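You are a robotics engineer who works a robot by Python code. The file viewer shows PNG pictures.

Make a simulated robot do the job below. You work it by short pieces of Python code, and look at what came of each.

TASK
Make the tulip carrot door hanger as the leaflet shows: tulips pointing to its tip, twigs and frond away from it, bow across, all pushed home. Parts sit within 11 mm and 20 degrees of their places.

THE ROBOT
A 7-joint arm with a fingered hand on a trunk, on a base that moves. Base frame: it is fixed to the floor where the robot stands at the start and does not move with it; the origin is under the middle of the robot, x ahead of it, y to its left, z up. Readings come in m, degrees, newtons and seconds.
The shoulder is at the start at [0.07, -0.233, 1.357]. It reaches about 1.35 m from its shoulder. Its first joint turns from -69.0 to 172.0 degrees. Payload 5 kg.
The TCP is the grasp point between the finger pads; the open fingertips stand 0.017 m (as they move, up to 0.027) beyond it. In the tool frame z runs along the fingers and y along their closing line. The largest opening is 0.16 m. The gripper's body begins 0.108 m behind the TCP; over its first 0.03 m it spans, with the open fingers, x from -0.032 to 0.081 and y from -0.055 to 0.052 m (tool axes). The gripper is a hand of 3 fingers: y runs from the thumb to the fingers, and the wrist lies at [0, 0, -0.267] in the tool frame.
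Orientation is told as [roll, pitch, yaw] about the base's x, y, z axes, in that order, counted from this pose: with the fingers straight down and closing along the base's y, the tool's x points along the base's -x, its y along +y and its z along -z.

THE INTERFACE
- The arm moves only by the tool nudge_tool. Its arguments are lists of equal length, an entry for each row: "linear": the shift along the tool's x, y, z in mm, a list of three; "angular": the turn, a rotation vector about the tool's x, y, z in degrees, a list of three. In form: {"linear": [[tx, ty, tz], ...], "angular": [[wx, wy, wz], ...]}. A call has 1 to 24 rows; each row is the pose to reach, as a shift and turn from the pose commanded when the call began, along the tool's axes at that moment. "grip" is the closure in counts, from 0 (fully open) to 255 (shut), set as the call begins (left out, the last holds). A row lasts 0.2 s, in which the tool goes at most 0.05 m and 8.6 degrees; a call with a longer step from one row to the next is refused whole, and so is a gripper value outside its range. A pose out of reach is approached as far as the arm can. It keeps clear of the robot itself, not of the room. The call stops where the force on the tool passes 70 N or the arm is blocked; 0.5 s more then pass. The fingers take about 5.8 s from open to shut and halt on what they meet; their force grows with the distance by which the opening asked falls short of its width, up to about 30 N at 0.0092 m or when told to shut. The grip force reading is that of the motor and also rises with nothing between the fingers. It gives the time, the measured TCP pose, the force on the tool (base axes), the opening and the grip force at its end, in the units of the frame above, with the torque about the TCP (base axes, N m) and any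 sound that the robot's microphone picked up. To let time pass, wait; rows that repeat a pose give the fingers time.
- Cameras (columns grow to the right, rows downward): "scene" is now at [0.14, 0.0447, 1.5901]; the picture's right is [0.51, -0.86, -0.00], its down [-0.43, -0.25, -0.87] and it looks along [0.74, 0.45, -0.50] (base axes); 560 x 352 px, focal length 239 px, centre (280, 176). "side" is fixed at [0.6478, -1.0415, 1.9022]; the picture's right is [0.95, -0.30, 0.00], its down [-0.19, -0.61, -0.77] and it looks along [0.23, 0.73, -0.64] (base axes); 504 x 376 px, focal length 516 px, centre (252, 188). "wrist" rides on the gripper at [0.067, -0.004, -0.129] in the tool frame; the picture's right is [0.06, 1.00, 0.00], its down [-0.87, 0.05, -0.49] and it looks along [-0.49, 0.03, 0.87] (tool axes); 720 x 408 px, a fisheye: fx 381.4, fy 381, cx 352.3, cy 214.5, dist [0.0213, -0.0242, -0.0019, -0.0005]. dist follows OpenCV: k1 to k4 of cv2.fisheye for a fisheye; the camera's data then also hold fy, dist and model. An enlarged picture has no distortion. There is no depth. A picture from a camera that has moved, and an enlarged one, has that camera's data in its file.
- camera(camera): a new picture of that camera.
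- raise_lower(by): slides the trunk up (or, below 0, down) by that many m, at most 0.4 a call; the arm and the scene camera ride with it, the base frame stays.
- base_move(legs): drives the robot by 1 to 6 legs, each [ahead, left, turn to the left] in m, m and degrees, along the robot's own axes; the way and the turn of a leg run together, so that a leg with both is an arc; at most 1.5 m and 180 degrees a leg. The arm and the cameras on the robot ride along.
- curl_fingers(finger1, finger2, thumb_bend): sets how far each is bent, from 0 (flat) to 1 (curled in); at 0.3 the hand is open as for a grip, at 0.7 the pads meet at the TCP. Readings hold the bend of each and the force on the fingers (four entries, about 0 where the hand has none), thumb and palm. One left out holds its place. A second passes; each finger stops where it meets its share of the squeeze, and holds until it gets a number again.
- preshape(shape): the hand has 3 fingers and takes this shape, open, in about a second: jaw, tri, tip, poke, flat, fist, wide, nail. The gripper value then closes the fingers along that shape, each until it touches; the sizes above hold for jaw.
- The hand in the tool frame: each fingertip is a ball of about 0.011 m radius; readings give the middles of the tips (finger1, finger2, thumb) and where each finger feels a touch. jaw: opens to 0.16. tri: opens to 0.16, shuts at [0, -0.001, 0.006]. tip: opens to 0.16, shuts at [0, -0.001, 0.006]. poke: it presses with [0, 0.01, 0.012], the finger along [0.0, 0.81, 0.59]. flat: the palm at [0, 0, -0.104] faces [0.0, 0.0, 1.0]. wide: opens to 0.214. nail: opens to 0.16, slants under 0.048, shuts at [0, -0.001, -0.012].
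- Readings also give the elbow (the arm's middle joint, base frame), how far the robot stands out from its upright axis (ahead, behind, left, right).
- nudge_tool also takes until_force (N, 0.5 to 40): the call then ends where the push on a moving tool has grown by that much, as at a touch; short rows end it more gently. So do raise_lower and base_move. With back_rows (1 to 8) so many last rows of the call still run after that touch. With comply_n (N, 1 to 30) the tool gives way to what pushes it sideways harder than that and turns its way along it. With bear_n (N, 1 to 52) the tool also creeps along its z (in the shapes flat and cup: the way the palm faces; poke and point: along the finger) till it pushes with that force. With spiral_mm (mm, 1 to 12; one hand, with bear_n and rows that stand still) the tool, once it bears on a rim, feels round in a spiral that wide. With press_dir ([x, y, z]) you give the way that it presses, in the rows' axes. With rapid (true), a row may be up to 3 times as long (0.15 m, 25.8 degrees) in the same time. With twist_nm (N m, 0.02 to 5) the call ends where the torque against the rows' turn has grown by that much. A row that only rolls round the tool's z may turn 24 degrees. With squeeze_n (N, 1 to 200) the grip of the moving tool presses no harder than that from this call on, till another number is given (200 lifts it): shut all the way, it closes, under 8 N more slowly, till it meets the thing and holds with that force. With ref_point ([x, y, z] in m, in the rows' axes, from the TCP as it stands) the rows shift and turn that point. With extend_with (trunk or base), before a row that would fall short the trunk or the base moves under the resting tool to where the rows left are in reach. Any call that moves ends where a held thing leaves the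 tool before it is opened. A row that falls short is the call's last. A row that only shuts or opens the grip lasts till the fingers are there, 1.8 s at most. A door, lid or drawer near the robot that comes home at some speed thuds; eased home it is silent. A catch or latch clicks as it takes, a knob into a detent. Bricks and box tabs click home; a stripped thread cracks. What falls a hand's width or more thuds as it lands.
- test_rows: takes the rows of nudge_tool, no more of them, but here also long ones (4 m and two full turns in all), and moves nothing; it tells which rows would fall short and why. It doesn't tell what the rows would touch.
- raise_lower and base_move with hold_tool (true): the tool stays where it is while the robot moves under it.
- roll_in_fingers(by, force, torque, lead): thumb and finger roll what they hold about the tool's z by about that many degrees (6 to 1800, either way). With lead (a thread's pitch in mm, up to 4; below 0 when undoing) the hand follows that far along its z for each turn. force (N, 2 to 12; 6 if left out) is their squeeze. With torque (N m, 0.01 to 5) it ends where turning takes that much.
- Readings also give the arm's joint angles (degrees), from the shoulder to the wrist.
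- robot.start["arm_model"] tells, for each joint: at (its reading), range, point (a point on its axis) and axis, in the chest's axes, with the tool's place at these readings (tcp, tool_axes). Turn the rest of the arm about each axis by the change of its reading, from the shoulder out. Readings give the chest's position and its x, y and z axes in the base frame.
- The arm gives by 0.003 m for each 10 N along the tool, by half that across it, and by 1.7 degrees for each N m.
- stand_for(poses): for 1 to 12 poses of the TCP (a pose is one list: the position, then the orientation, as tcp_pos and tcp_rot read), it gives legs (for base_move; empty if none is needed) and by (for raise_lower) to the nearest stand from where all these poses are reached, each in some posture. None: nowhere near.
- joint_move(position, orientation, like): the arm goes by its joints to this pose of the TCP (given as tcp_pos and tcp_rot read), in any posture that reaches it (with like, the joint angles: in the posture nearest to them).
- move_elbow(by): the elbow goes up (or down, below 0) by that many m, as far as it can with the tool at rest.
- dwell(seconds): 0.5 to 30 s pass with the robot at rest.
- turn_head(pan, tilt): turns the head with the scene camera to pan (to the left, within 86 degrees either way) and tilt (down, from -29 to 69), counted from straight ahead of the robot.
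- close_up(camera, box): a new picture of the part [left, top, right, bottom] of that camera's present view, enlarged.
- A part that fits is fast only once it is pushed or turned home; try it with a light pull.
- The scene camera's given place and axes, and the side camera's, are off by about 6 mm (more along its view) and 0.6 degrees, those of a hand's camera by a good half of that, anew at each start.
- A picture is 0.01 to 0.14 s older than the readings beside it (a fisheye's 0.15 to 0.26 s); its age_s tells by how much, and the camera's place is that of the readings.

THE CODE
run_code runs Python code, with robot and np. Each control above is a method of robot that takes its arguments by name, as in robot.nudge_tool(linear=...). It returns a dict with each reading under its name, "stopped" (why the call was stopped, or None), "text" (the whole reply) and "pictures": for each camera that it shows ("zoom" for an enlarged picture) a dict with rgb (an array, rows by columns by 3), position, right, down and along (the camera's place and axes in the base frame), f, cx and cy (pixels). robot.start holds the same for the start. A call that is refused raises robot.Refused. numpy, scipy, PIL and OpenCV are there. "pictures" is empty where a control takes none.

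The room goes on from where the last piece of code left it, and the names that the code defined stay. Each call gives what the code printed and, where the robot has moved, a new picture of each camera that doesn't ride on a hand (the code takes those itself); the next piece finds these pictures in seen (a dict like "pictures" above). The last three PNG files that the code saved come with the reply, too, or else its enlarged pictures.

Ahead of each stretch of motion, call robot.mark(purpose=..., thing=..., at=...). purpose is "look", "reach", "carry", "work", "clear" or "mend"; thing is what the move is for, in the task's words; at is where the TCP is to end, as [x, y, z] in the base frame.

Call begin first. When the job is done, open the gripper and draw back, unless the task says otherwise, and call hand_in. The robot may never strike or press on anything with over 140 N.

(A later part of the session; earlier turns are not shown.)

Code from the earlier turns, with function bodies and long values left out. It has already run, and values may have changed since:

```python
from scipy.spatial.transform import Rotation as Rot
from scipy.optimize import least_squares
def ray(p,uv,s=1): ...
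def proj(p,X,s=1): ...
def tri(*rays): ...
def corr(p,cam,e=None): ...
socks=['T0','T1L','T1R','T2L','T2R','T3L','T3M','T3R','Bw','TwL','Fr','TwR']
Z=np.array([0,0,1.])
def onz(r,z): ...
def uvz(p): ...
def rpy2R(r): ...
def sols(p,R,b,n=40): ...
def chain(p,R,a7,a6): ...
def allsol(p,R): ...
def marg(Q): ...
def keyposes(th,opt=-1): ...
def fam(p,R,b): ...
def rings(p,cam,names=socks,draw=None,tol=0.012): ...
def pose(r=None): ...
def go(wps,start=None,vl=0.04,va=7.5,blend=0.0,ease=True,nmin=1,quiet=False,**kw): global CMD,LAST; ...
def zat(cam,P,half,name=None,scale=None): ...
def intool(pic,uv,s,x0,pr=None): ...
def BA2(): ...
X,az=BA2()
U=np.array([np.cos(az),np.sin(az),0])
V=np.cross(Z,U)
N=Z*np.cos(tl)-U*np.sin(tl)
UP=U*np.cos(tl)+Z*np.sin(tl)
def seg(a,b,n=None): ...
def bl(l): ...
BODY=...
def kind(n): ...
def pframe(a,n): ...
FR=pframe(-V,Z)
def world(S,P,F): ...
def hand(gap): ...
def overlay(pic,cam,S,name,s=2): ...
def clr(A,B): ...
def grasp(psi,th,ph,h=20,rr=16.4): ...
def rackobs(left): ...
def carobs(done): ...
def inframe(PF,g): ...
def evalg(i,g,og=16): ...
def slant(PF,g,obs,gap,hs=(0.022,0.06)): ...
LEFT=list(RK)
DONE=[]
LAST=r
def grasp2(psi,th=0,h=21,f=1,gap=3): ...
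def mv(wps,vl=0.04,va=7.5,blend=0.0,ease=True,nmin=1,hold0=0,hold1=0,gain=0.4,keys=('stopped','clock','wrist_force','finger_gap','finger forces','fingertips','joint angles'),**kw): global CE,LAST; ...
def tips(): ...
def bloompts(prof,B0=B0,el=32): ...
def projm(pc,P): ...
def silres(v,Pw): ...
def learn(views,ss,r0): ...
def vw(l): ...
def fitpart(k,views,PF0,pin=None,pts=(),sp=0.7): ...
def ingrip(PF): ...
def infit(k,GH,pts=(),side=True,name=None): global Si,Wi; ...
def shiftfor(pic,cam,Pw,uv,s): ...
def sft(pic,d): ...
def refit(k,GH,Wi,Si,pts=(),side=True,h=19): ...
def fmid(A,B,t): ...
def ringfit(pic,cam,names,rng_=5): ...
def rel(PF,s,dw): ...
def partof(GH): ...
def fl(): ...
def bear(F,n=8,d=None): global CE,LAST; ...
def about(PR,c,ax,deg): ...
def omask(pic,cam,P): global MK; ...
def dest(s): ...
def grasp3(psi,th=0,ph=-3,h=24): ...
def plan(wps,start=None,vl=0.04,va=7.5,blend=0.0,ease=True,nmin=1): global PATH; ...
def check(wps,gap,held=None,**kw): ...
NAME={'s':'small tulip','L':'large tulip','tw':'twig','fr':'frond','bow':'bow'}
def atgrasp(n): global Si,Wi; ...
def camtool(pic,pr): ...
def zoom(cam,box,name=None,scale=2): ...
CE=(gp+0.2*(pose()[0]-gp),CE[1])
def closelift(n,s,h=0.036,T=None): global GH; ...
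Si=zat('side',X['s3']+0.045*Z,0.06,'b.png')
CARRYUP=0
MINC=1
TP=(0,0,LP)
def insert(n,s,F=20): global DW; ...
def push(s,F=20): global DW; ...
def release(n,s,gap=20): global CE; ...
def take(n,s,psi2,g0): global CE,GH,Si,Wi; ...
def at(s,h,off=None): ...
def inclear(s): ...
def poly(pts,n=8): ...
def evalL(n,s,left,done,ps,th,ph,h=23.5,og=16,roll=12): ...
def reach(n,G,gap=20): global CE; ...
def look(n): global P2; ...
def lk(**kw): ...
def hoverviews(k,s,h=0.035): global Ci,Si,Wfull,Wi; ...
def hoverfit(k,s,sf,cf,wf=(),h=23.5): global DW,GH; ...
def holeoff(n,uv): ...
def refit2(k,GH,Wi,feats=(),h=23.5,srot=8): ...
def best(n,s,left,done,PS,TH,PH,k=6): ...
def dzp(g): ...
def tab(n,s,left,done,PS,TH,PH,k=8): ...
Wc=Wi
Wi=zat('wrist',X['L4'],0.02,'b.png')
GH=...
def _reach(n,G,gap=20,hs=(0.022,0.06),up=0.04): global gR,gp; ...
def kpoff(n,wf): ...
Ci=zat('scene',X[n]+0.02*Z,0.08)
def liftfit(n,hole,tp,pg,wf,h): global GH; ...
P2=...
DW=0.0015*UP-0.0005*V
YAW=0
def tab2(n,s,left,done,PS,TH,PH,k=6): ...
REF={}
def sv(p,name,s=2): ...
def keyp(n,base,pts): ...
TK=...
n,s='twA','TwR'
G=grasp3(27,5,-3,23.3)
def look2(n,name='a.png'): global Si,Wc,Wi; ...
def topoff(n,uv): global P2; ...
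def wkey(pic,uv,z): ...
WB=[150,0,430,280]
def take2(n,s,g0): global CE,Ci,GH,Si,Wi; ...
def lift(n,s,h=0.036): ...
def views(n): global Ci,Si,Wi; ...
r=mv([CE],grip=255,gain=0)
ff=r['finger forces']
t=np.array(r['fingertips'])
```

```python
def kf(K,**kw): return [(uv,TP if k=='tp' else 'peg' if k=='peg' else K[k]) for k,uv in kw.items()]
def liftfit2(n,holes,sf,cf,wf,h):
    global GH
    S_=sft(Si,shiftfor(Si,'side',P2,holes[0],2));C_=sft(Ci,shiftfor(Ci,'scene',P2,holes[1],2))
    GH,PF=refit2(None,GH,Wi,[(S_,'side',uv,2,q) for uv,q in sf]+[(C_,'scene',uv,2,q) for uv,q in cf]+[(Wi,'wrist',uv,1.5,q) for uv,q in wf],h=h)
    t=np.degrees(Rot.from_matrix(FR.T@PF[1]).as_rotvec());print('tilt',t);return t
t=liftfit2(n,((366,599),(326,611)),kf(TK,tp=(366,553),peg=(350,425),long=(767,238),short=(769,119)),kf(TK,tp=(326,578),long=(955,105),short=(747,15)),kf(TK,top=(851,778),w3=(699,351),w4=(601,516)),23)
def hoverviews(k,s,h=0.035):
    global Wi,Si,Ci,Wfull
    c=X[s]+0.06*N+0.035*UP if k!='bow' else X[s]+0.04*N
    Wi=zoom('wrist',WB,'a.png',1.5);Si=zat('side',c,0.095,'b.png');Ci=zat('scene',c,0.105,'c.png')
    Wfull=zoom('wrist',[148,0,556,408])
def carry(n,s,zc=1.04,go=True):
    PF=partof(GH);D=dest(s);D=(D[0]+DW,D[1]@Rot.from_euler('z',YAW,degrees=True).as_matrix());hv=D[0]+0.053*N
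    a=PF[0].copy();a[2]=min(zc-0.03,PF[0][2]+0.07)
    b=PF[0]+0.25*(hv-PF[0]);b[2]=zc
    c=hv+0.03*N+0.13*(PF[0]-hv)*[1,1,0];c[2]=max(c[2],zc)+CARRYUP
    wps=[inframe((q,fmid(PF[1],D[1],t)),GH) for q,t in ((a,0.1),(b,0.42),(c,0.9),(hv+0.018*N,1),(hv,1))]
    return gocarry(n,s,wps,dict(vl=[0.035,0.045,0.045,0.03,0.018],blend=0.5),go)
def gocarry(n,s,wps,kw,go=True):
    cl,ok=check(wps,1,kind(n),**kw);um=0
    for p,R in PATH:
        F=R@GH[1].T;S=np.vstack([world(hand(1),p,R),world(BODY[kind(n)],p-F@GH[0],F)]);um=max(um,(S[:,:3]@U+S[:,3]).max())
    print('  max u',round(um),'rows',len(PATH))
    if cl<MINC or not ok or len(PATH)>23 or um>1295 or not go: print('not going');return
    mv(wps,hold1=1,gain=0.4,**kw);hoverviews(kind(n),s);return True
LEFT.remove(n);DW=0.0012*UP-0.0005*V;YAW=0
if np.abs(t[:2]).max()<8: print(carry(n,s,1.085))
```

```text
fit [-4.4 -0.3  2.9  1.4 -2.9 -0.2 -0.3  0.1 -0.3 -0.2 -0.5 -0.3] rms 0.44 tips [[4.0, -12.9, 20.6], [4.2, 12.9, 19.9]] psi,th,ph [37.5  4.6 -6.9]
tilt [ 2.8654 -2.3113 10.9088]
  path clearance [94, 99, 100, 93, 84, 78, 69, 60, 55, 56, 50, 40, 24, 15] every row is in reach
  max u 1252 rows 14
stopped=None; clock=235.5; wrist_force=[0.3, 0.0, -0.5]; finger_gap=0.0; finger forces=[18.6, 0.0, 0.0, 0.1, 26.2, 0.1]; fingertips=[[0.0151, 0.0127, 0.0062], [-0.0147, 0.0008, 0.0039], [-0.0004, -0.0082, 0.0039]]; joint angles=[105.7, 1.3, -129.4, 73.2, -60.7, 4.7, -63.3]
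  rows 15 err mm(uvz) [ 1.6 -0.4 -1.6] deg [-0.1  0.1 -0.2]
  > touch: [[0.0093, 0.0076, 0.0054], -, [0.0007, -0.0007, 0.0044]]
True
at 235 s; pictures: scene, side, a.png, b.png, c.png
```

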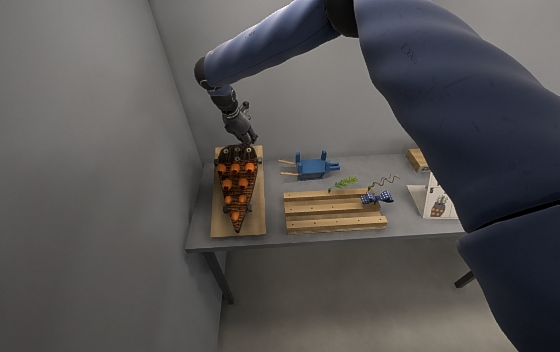

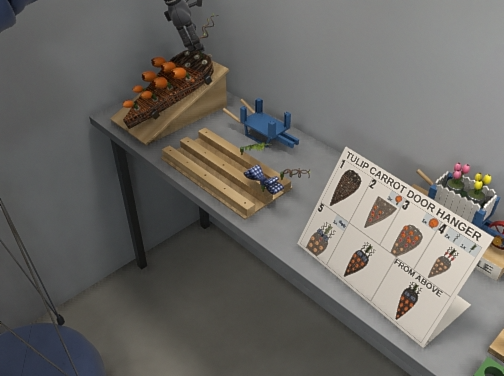

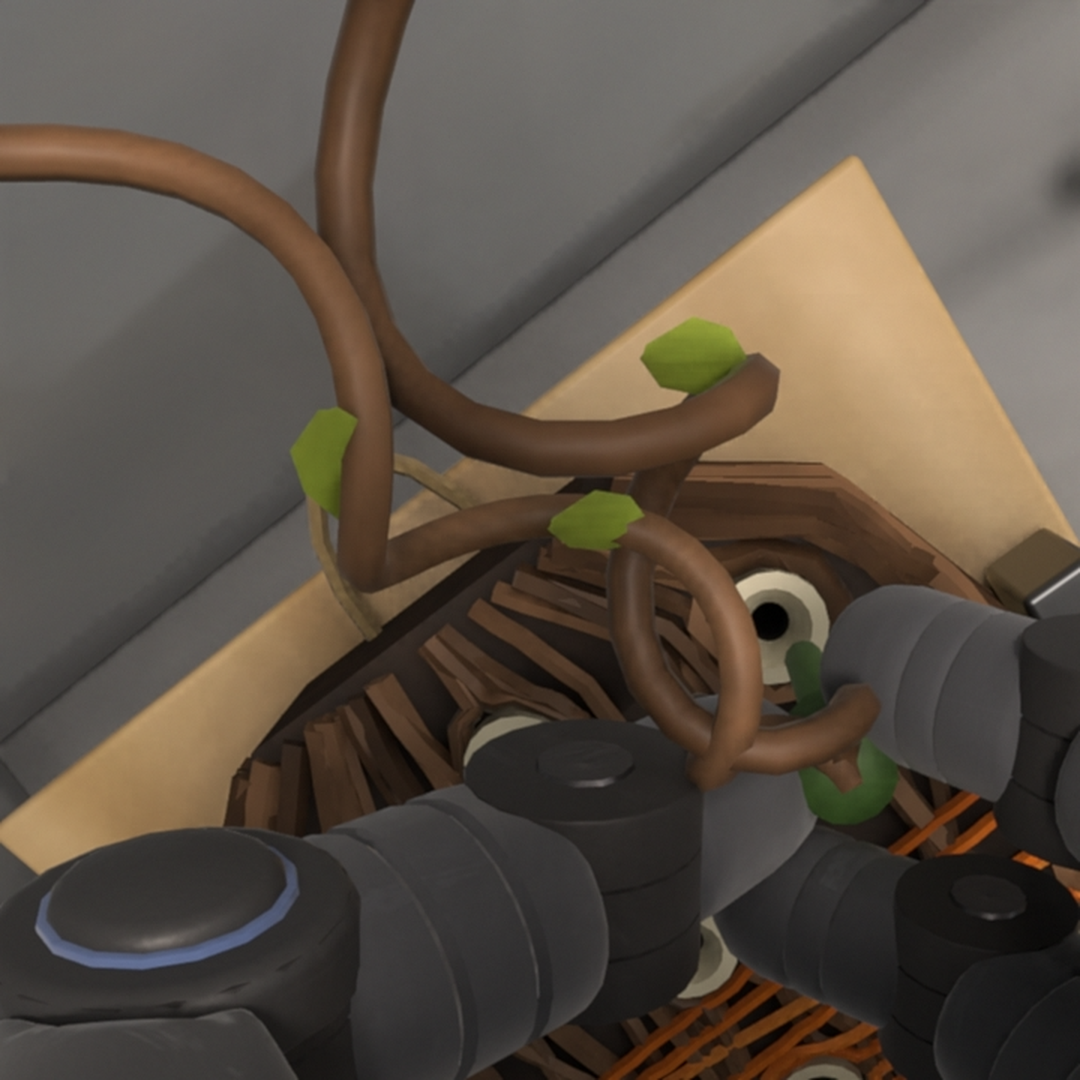

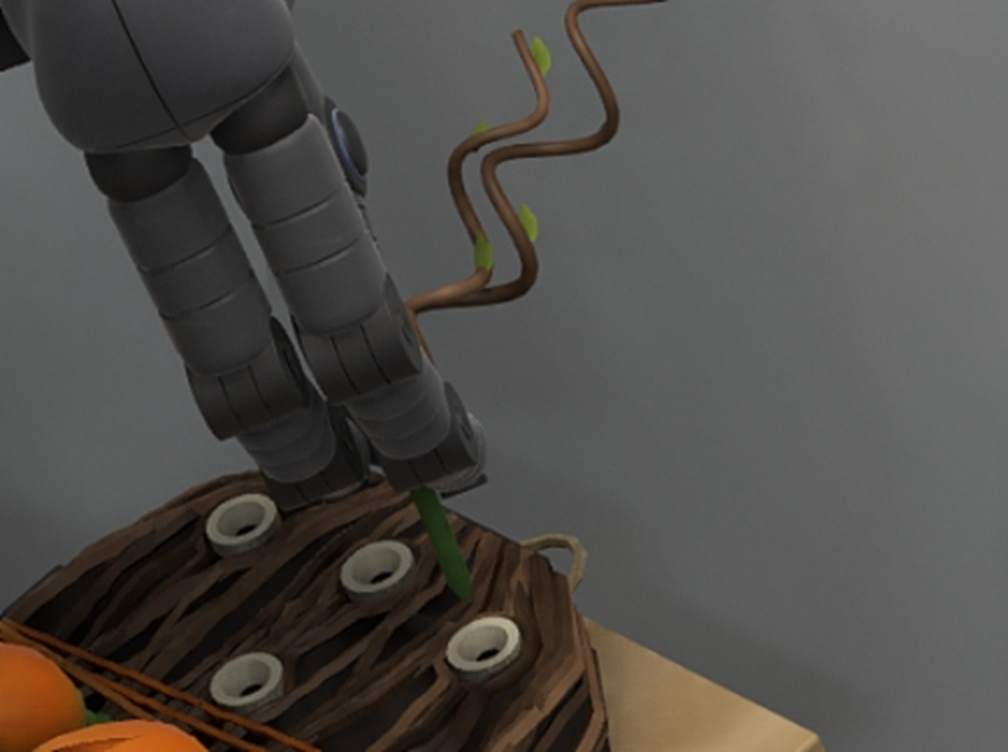

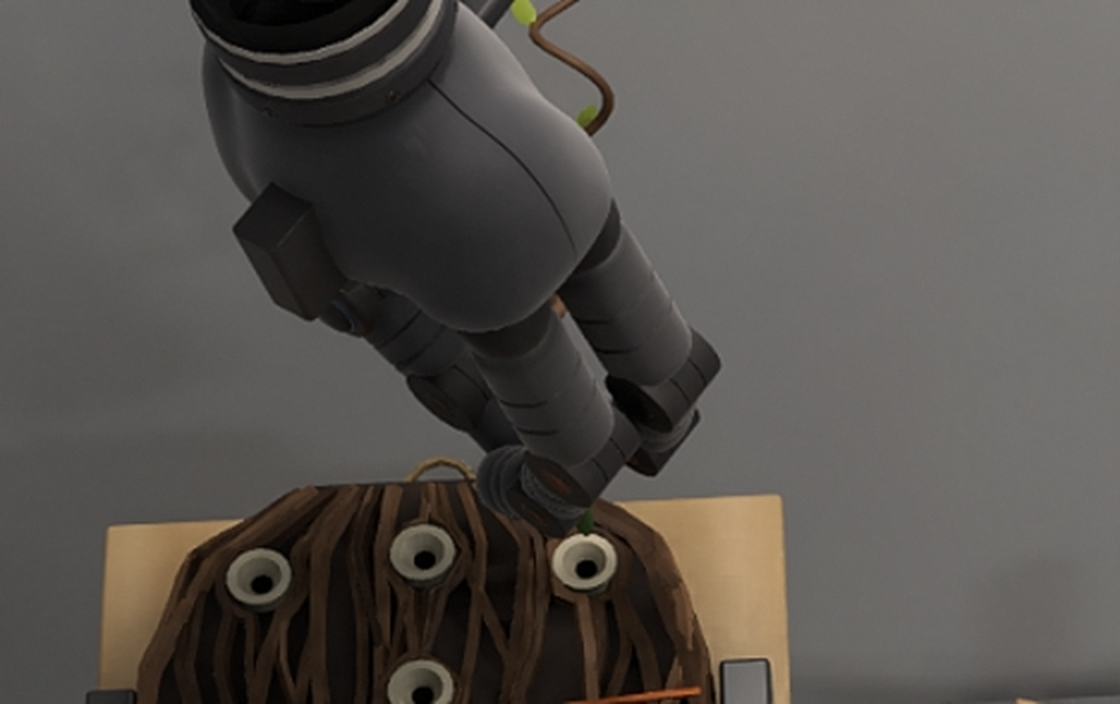

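```python
ok=hoverfit('tw',s,kf(TK,tp=(467,599),peg=(426,497),short=(518,34)),kf(TK,tp=(587,533)),kf(TK,top=(850,780),w3=(692,356),w4=(596,520)),h=21)
print(ok);c=inclear(s)
if ok and c>3:
    ok=insert(n,s,18);print(ok)
    _=zat('side',X[s]+0.03*N,0.06,'b.png');_=zoom('wrist',WB,'a.png',1.5)
```

```text
ring wrist ['T0', 'T1L', 'T1R', 'T2L', 'T2R', 'T3L', 'T3M', 'T3R', 'Bw', 'TwL', 'Fr', 'TwR'] up,v 2.0 0.75 peak 3.3
  ring scene ['T0', 'T1L', 'T1R', 'T2L', 'T2R', 'T3L', 'T3M', 'T3R', 'Bw', 'TwL', 'Fr', 'TwR'] up,v -0.25 0.75 peak 4.1
  fit [ 0.2 -0.   1.2  0.4  0.3  0.9 -1.3  0.7 -0.6 -0.2 -0.5 -0.5] rms 0.6 tips [[3.6, -13.0, 19.5], [4.6, 13.1, 17.9]] psi,th,ph [38.4  5.  -7. ]
   seen minus fit side [  0   0 -30] [0.5 0.4 0.8]
   seen minus fit side [88. 23. 78.] [-0.3 -0.3 -0.6]
   seen minus fit scene [  0   0 -30] [ 1.  -1.3  0.5]
  DW [ 1.6  1.1 -0.5]
  point off socket (up,v,n) [ 0.4 -1.8 14.7] rot [0.3 0.3 1.1]
True
  yaw 0 clear on the way down [55.3, 51.6, 48.6, 45.6, 42.5, 39.5] opened 36.3
stopped=None; clock=238.3; wrist_force=[0.1, 0.9, -0.6]; finger_gap=0.0; finger forces=[19.5, 0.0, 0.1, 0.0, 27.0, 0.0]; fingertips=[[0.0151, 0.0127, 0.0062], [-0.0147, 0.0008, 0.0039], [0.0, -0.0089, 0.0037]]; joint angles=[100.7, 1.0, -127.3, 68.3, -61.8, 1.6, -65.7]
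  rows 11 err mm(uvz) [-1.3 -0.2  1.1] deg [-0.1  0.  -0.2]
  > touch: [[0.0082, 0.0084, 0.0051], -, [0.0008, -0.0007, 0.0039]]
  force up,v,n [ 0.3  0.8 -0.7] mean [ 0.3  0.8 -0.7] moment [-0.02, 0.01, 0.02]
  point off socket (up,v,n) [ -0.9  -0.3 -28.5] rot [-0.1  0.1  0.2]
stopped=stopped in row 8: the force on the tool changed by as much as was asked; the commanded pose now lies on the row's line, as far along as the tool got; clock=240.3; wrist_force=[-0.7, 0.2, 3.6]; finger_gap=0.0; finger forces=[18.8, 0.0, 0.0, 0.0, 30.3, 0.0]; fingertips=[[0.0155, 0.0135, 0.0067], [-0.0147, 0.0008, 0.0039], [0.001, -0.0084, 0.0028]]; joint angles=[100.3, 1.1, -127.2, 67.9, -61.4, 1.3, -65.9]
  rows 9 err mm(uvz) [-5.3  1.7 15. ] deg [ 0.3 -0.  -0. ]
  > touch: [[0.0093, 0.0092, 0.0063], -, [-0.0008, -0.0002, 0.0048]]
  > stopped in row 8: the force on the tool changed by as much as was asked; the commanded pose now lies on the row's line, as far along as the tool got
  force up,v,n [0.7 0.5 3.6] mean [0.7 0.5 3.6] moment [0.04, 0.01, 0.03]
  point off socket (up,v,n) [  0.2   2.  -33.1] rot [ 0.3 -0.1  0.1]
False
at 240 s; pictures: scene, side, b.png, a.png
```

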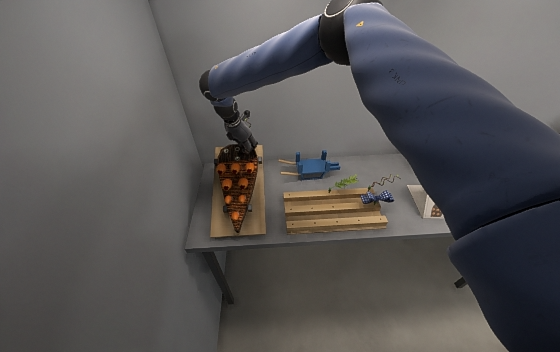

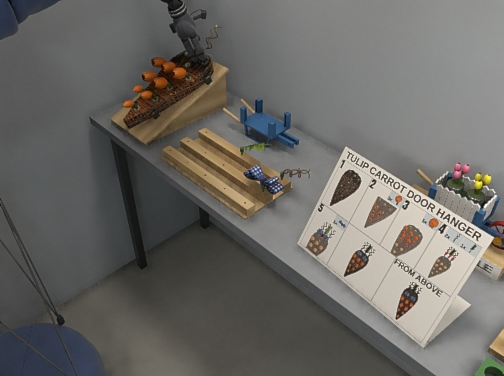

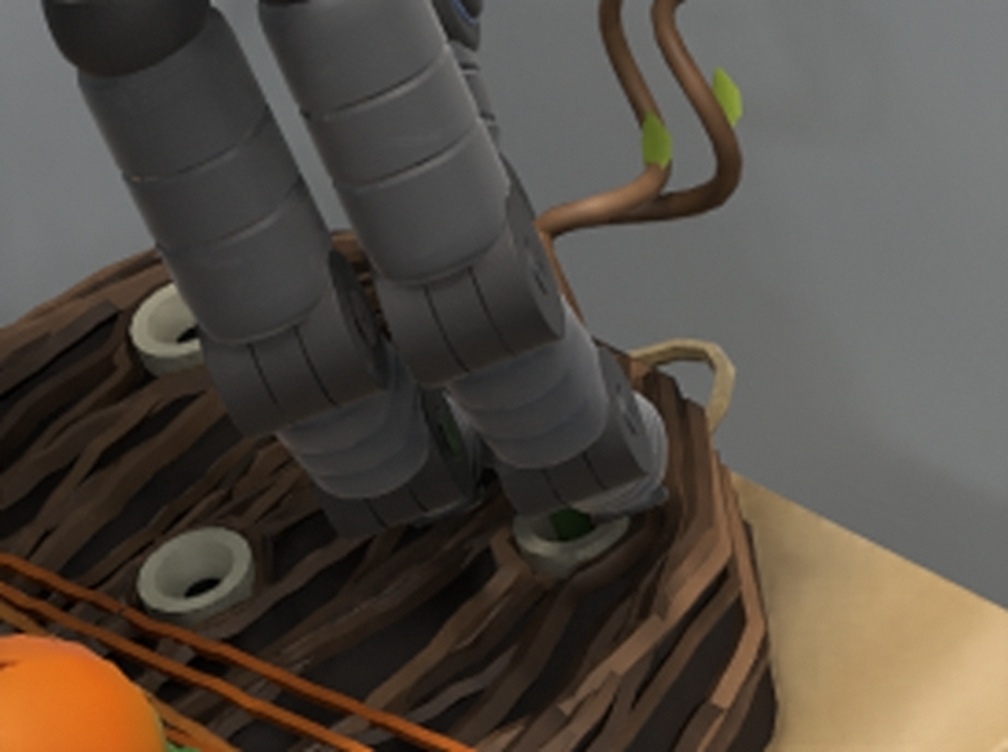

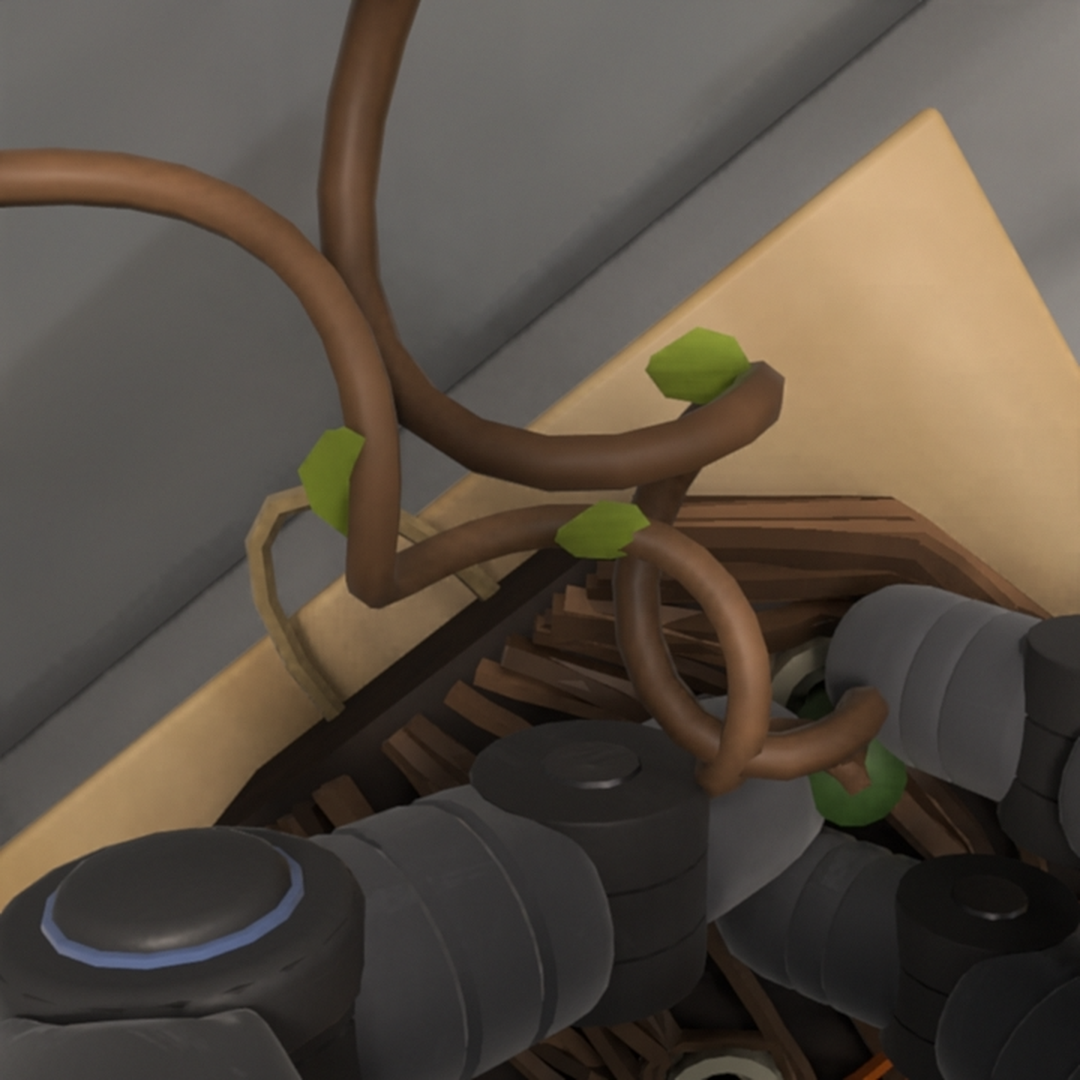

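```python
PF=partof(GH);ax=PF[0]+0.02*PF[1][:,2]
def turn(T,c,axis,deg):
    Q=Rot.from_rotvec(np.radians(deg)*axis).as_matrix();return c+Q@(T[0]-c),Q@T[1]
p,R=CE;CE=(p-0.002*N,R)
T1=turn((p-0.001*N-0.001*V,R),ax,N,11);T2=(T1[0]+0.004*N,T1[1])
robot.mark(purpose='mend',thing='twig',at=T2[0].tolist())
def rowsto(Ts):
    return dict(linear=[((T[0]-CE[0])@CE[1]*1000).tolist() for T in Ts],angular=[np.degrees(Rot.from_matrix(CE[1].T@T[1]).as_rotvec()).tolist() for T in Ts])
Ts=[turn((p-0.001*N-0.001*V,R),ax,N,a) for a in (3,6,9,11)]+[T1,(T1[0]+0.001*N,T1[1]),T2]
LAST=robot.nudge_tool(**rowsto(Ts),grip=int(255*(1-15/160)));print(LAST['text'])
print('err',(pose()[0]-T2[0])@np.array([UP,V,N]).T*1000);CE=(0.7*T2[0]+0.3*pose()[0],T2[1])
Wi=zoom('wrist',WB,'a.png',1.5);Si=zat('side',X[s]+0.035*N+0.04*UP,0.075,'b.png');Wfull=zoom('wrist',[148,0,556,408])
```

```text
clock: 242.2
tcp_pos: [0.9911, 0.6478, 1.0693]
tcp_rot: [-3.0, 22.5, 176.2]
wrist_force: [-0.1, -0.7, 2.9]
moment: [0.06, 0.0, 0.02]
finger_gap: 0.0169
grip_force: 0.1
shape: tip
bend: [0.66, 0.66, 0.65]
finger forces: [0.1, 0.0, 0.1, 0.0, 2.8, 0.1]
fingertips: [[0.015, 0.0184, 0.0053], [-0.0151, 0.0187, 0.0064], [-0.001, -0.0229, 0.0061]]
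touch: [-, -, [-0.0066, -0.0257, 0.0192]]
joint angles: [99.5, 2.5, -124.3, 69.4, -63.2, -2.5, -77.0]
elbow: [0.8078, 0.2528, 1.5888]
joints allow a turn about the tool's z of: [260.0, -100.0]
trunk travel left (down, up): [-0.908, 0.032]
robot x, y, heading: [0.1535, 0.1188, 31.0]
stands out: [1.027, 0.28, 0.28, 0.327]
chest position: [0.1628, 0.1268, 1.5165]
chest axes: [[0.8578, 0.514, -0.0057], [-0.514, 0.8578, 0.0018], [0.0058, 0.0013, 1.0]]
head pan, tilt: [-7.9, 45.0]
err [-0.7757 -2.1253  1.3215]
at 242 s; pictures: scene, side, a.png, b.png
```

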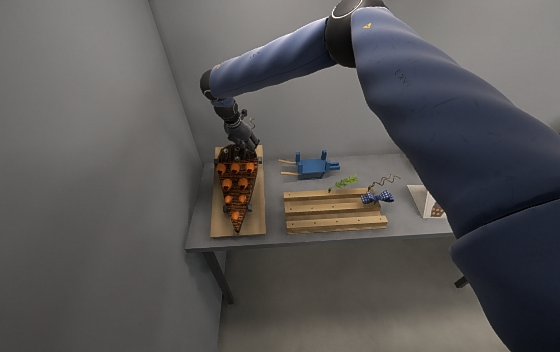

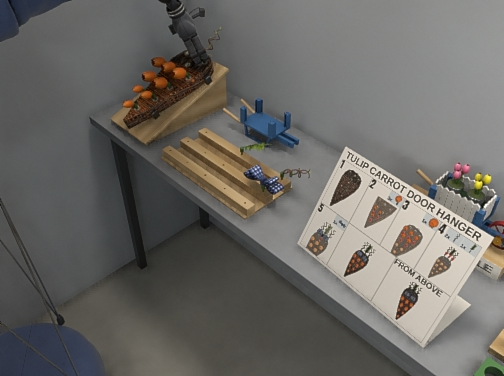

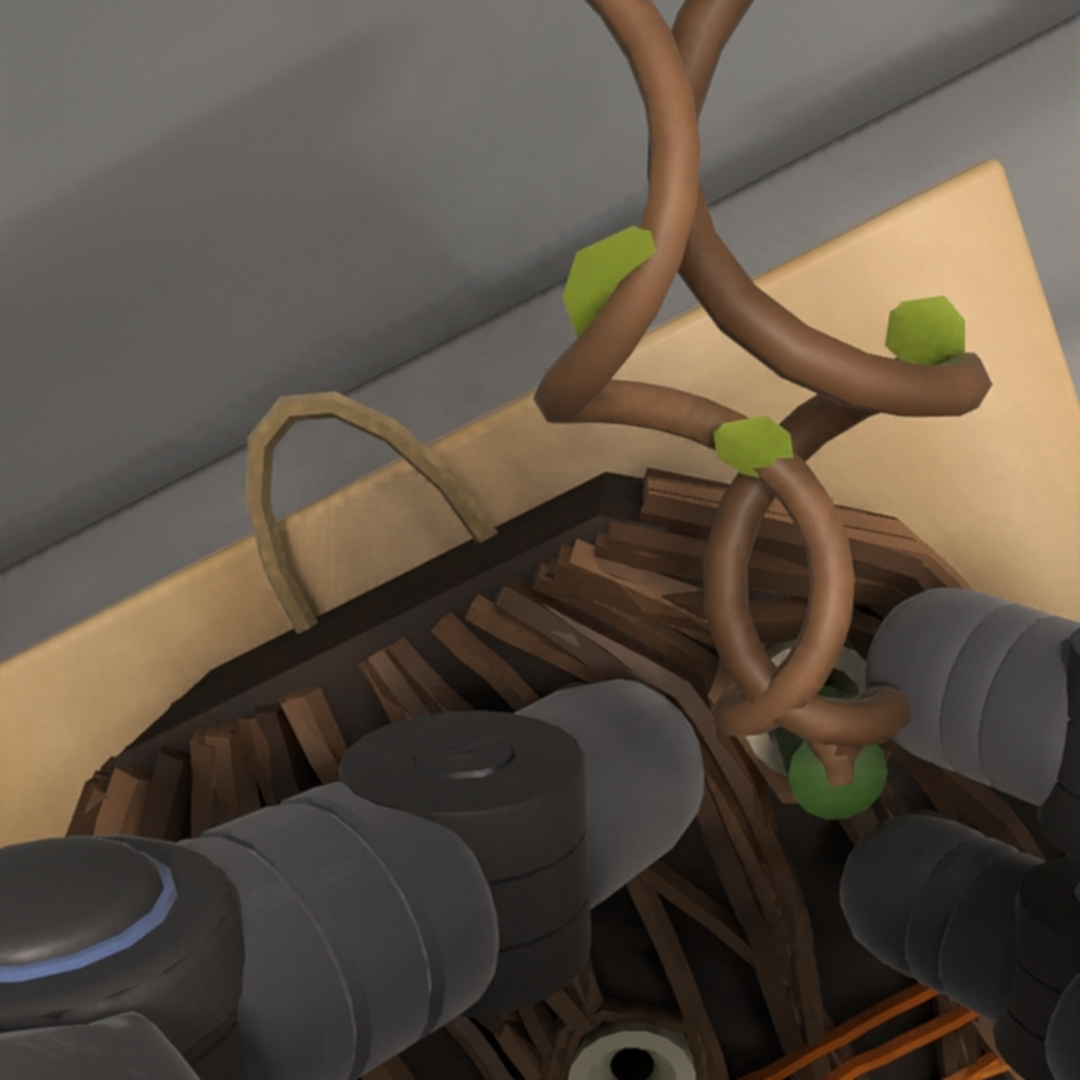

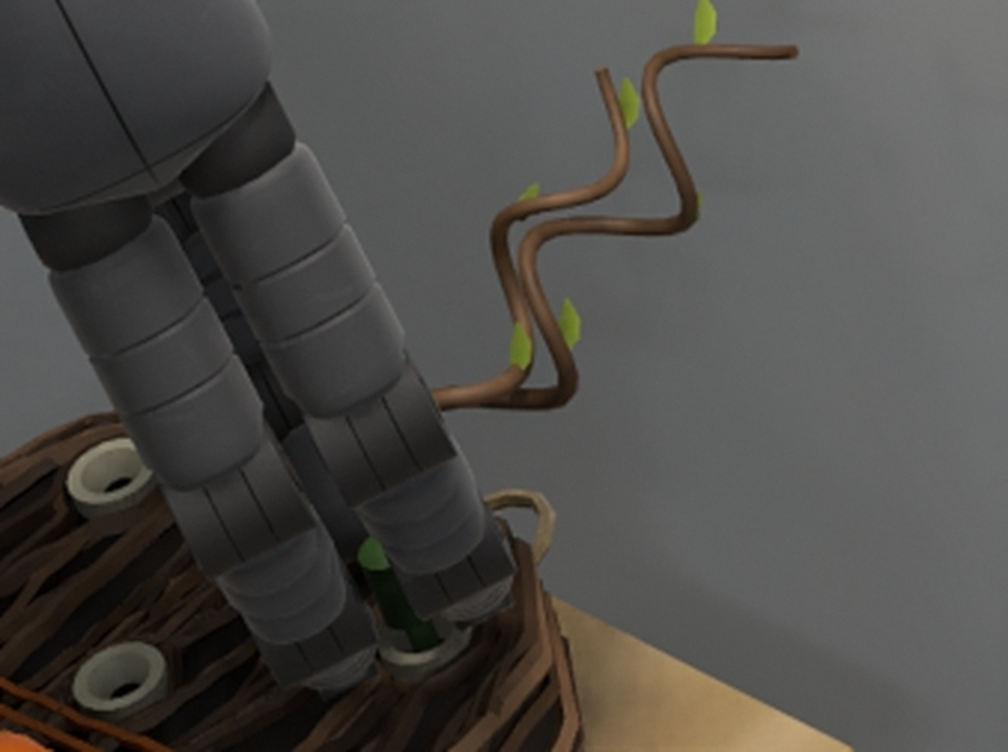

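```python
M=np.array([UP,V,N]).T
p,R=pose()
dw=ringfit(Wfull,'wrist',socks)
print('touch',(p+R@[-0.0066,-0.0257,0.0192]-X[s])@M*1000)
print('tips',[(p+R@q-X[s]-dw)@M*1000 for q in np.array(LAST['fingertips'])])
ds=ringfit(Si,'side',['TwL','Bw','TwR'])
def socketfit(s,sf,wf,dw,ds):
    D=dest(s);S_=sft(Si,dw-ds)
    def up(x): return D[0]+dw+M@x[:3]/1000,D[1]@Rot.from_rotvec(np.radians(x[3:6])).as_matrix()
    def f(x):
        P,F=up(x);r=[x[:2]/0.7,x[3:5]/1.5]
        for pic,cam,sc,fs in((S_,'side',2,sf),(Wi,'wrist',1.5,wf)):
            for uv,q in fs:
                o,d=ray(corr(pic,cam),uv,sc);r.append(np.cross(P+F@np.array(q)/1000-o,d)*1000/0.6)
        return np.concatenate(r)
    r=least_squares(f,np.zeros(6),loss='soft_l1');print('in socket',np.round(r.x,1),'rms',np.sqrt(np.mean(r.fun**2)));return up(r.x)
sf=kf(TK,long=(795,51),short=(602,71),l3=(567,298),l4=(520,322));wf=kf(TK,top=(838,773),w3=(926,331),w4=(753,445))
PF=socketfit(s,sf,wf,dw,ds);socketfit(s,sf,[],dw,ds);socketfit(s,[],wf,dw,ds)
print('tips in part',[(p+R@q-PF[0])@PF[1]*1000 for q in np.array(LAST['fingertips'])])
overlay(Si,'side',tips()+[world(np.array([[0,0,28,6.]]),*PF)]+[world(np.array([[0,0,0,3.]]),X[q],FR) for q in('TwL','Bw','TwR')],'b.png',2)
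Ci=zat('scene',X[s]+0.02*N,0.06);overlay(Ci,'scene',tips()+[world(np.array([[0,0,0,3.]]),X[q],FR) for q in('TwL','Bw','TwR','Fr')],'c.png',2)
```

```text
ring wrist ['T0', 'T1L', 'T1R', 'T2L', 'T2R', 'T3L', 'T3M', 'T3R', 'Bw', 'TwL', 'Fr', 'TwR'] up,v 0.0 0.75 peak 4.7
touch [ 6.241  29.3473  0.7845]
tips [array([  4.2568, -17.9212,  21.6813]), array([-22.4119,  -4.4012,  18.0345]), array([ 9.6027, 25.4727, 14.5594])]
  ring side ['TwL', 'Bw', 'TwR'] up,v 0.25 0.75 peak 4.9
in socket [ -0.2  -0.2   0.6  -0.1  -1.2 -10.8] rms 0.3763348378465741
in socket [ -0.3   0.1   0.2  -0.7  -1.  -10.9] rms 0.24787372106289257
in socket [ -0.1  -0.1   1.6  -0.1  -0.7 -11.2] rms 0.21297003422967722
tips in part [array([  8.3321, -16.6276,  28.897 ]), array([-20.4642,  -8.3228,  25.8776]), array([ 5.3285, 27.0054, 21.8634])]
at 242 s; pictures: b.png, c.png
```

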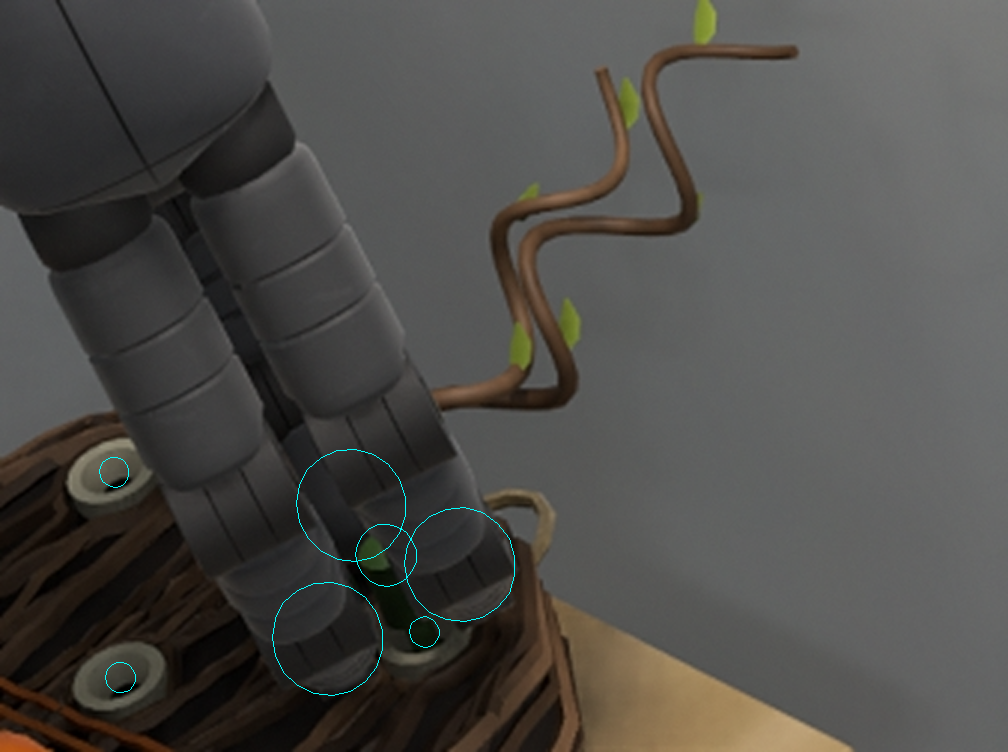

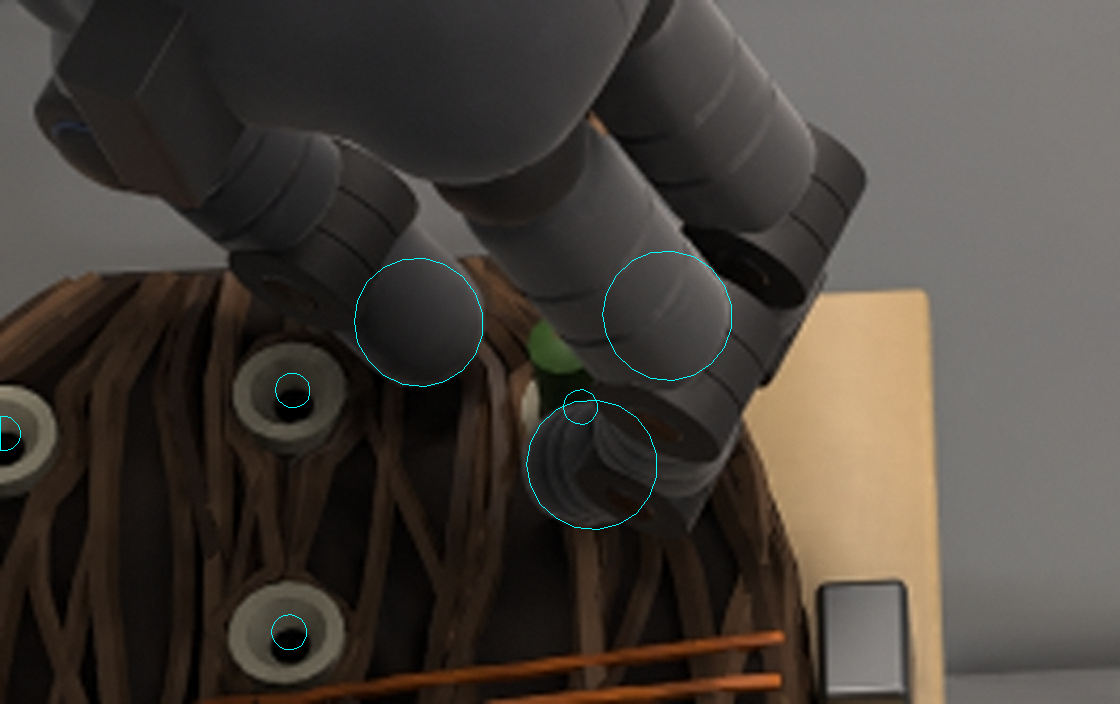

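```python
DW=0.0002*UP+0.0005*V
D=dest(s);PFs=(D[0]+DW+0.0008*N,D[1]@Rot.from_euler('z',-11,degrees=True).as_matrix())
G=grasp3(17,4,-2,25.0);T=inframe(PFs,G)
print((T[0]-pose()[0])@M*1000,np.degrees(Rot.from_matrix(pose()[1].T@T[1]).as_rotvec()))
robot.mark(purpose='mend',thing='twig',at=T[0].tolist())
r=mv([T],hold1=5,grip=255,gain=0.0)
Wi=zoom('wrist',WB,'a.png',1.5);Si=zat('side',X[s]+0.035*N+0.04*UP,0.075,'b.png');Wfull=zoom('wrist',[148,0,556,408])
```

```text
[-4.9885 -0.4795 -1.5243] [ 4.8886 -0.9656  0.2173]
stopped=None; clock=243.9; wrist_force=[0.1, 0.0, 0.1]; finger_gap=0.0024; finger forces=[14.5, 0.1, 0.1, 0.0, 18.5, 0.0]; fingertips=[[0.0152, 0.0152, 0.0058], [-0.0148, 0.0015, 0.0034], [0.0001, -0.0085, 0.0029]]; joint angles=[99.6, 6.1, -123.3, 74.3, -59.1, -5.5, -76.3]
  rows 6 err mm(uvz) [-0.3 -0.6 -0.1] deg [-0.4  0.2  0.1]
  > mean force: [0.22, 0.32, -0.12]
  > touch: [[0.011, 0.0092, 0.005], -, [0.0023, -0.0019, 0.0043]]
at 244 s; pictures: scene, side, a.png, b.png
```

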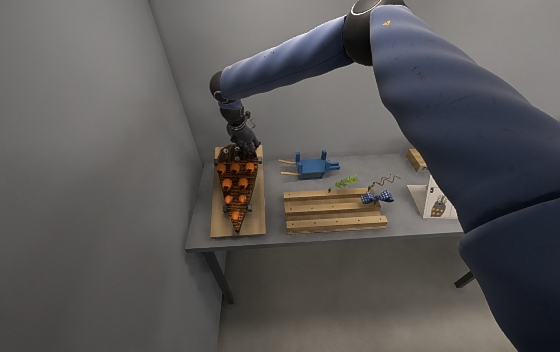

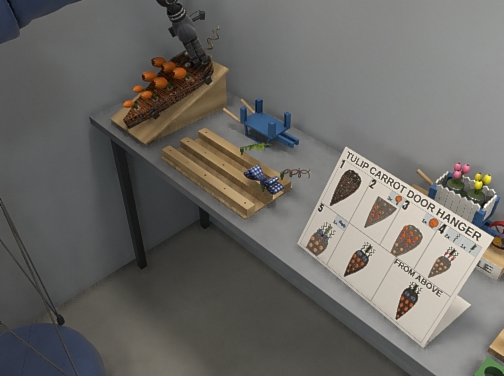

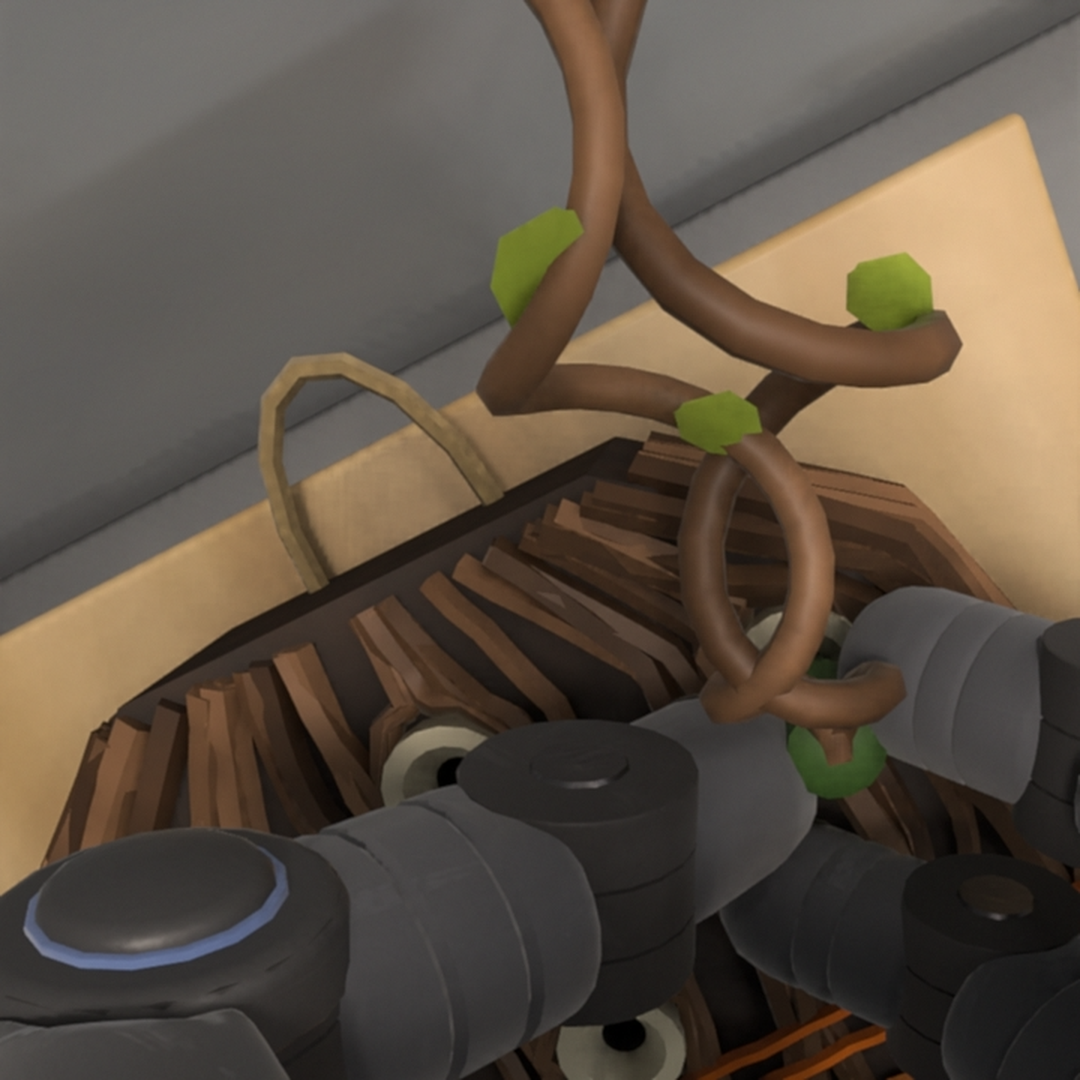

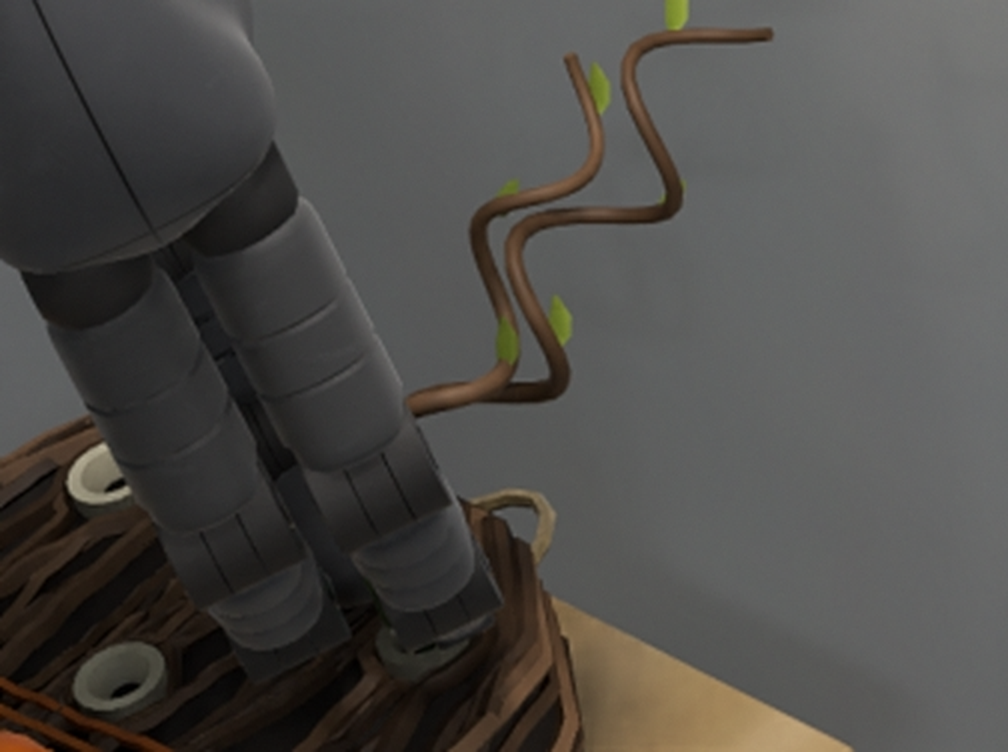

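```python
dw=ringfit(Wfull,'wrist',socks)
sf=kf(TK,long=(771,34),short=(571,57),l3=(557,296),l4=(506,319));wf=kf(TK,top=(837,752),w3=(889,292),w4=(718,421))
PF=socketfit(s,sf,wf,dw,ds);p,R=pose()
tp_=np.array([(p+R@q-PF[0])@PF[1]*1000 for q in np.array(LAST['fingertips'])]);print('tips in part',tp_)
yw=np.degrees(Rot.from_matrix(dest(s)[1].T@PF[1]).as_rotvec())[2];print('yaw',yw)
GH=ingrip(PF)
if tp_[:,2].min()>22.5 and abs(yw)<12:
    T1=about(CE,X[s]+dw,N,-yw-1);T2=(T1[0]-0.011*N,T1[1])
    robot.mark(purpose='work',thing='twig',at=(T1[0]-0.001*N).tolist())
    r=mv([T1,T2],vl=0.0025,va=4,until_force=18);fl();rel(partof(GH),s,dw)
    Wi=zoom('wrist',WB,'a.png',1.5);Si=zat('side',X[s]+0.035*N+0.04*UP,0.075,'b.png')
```

```text
ring wrist ['T0', 'T1L', 'T1R', 'T2L', 'T2R', 'T3L', 'T3M', 'T3R', 'Bw', 'TwL', 'Fr', 'TwR'] up,v 1.0 0.25 peak 3.8
in socket [-0.6 -0.5  2.2  2.9 -4.1 -7.8] rms 0.7476370534229371
tips in part [[  4.0414 -13.6369  24.2902]
 [-19.3704   9.7155  24.2375]
 [ -1.9328  13.9733  23.9872]]
yaw -7.801429939943369
stopped=None; clock=245.8; wrist_force=[-4.7, -0.3, 14.7]; finger_gap=0.0022; finger forces=[20.7, 0.0, 0.0, 0.1, 34.8, 0.0]; fingertips=[[0.0149, 0.0142, 0.0062], [-0.0147, 0.0007, 0.0027], [-0.0001, -0.0081, 0.0024]]; joint angles=[99.8, 5.7, -124.8, 74.0, -57.4, -5.0, -82.6]
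  rows 8 err mm(uvz) [-2.1 -1.5  5.4] deg [-0.4  0.1  0.2]
  > touch: [[0.0114, 0.009, 0.0047], -, [-0.0001, -0.0028, 0.0061]]
  > heard: snap
  force up,v,n [ 0.9  1.8 15.3] mean [ 0.9  1.8 15.3] moment [-0.03, -0.02, 0.04]
  point off socket (up,v,n) [  1.5   0.2 -41. ] rot [ 3.2 -3.8 -1.1]
at 246 s; pictures: scene, side, a.png, b.png
```

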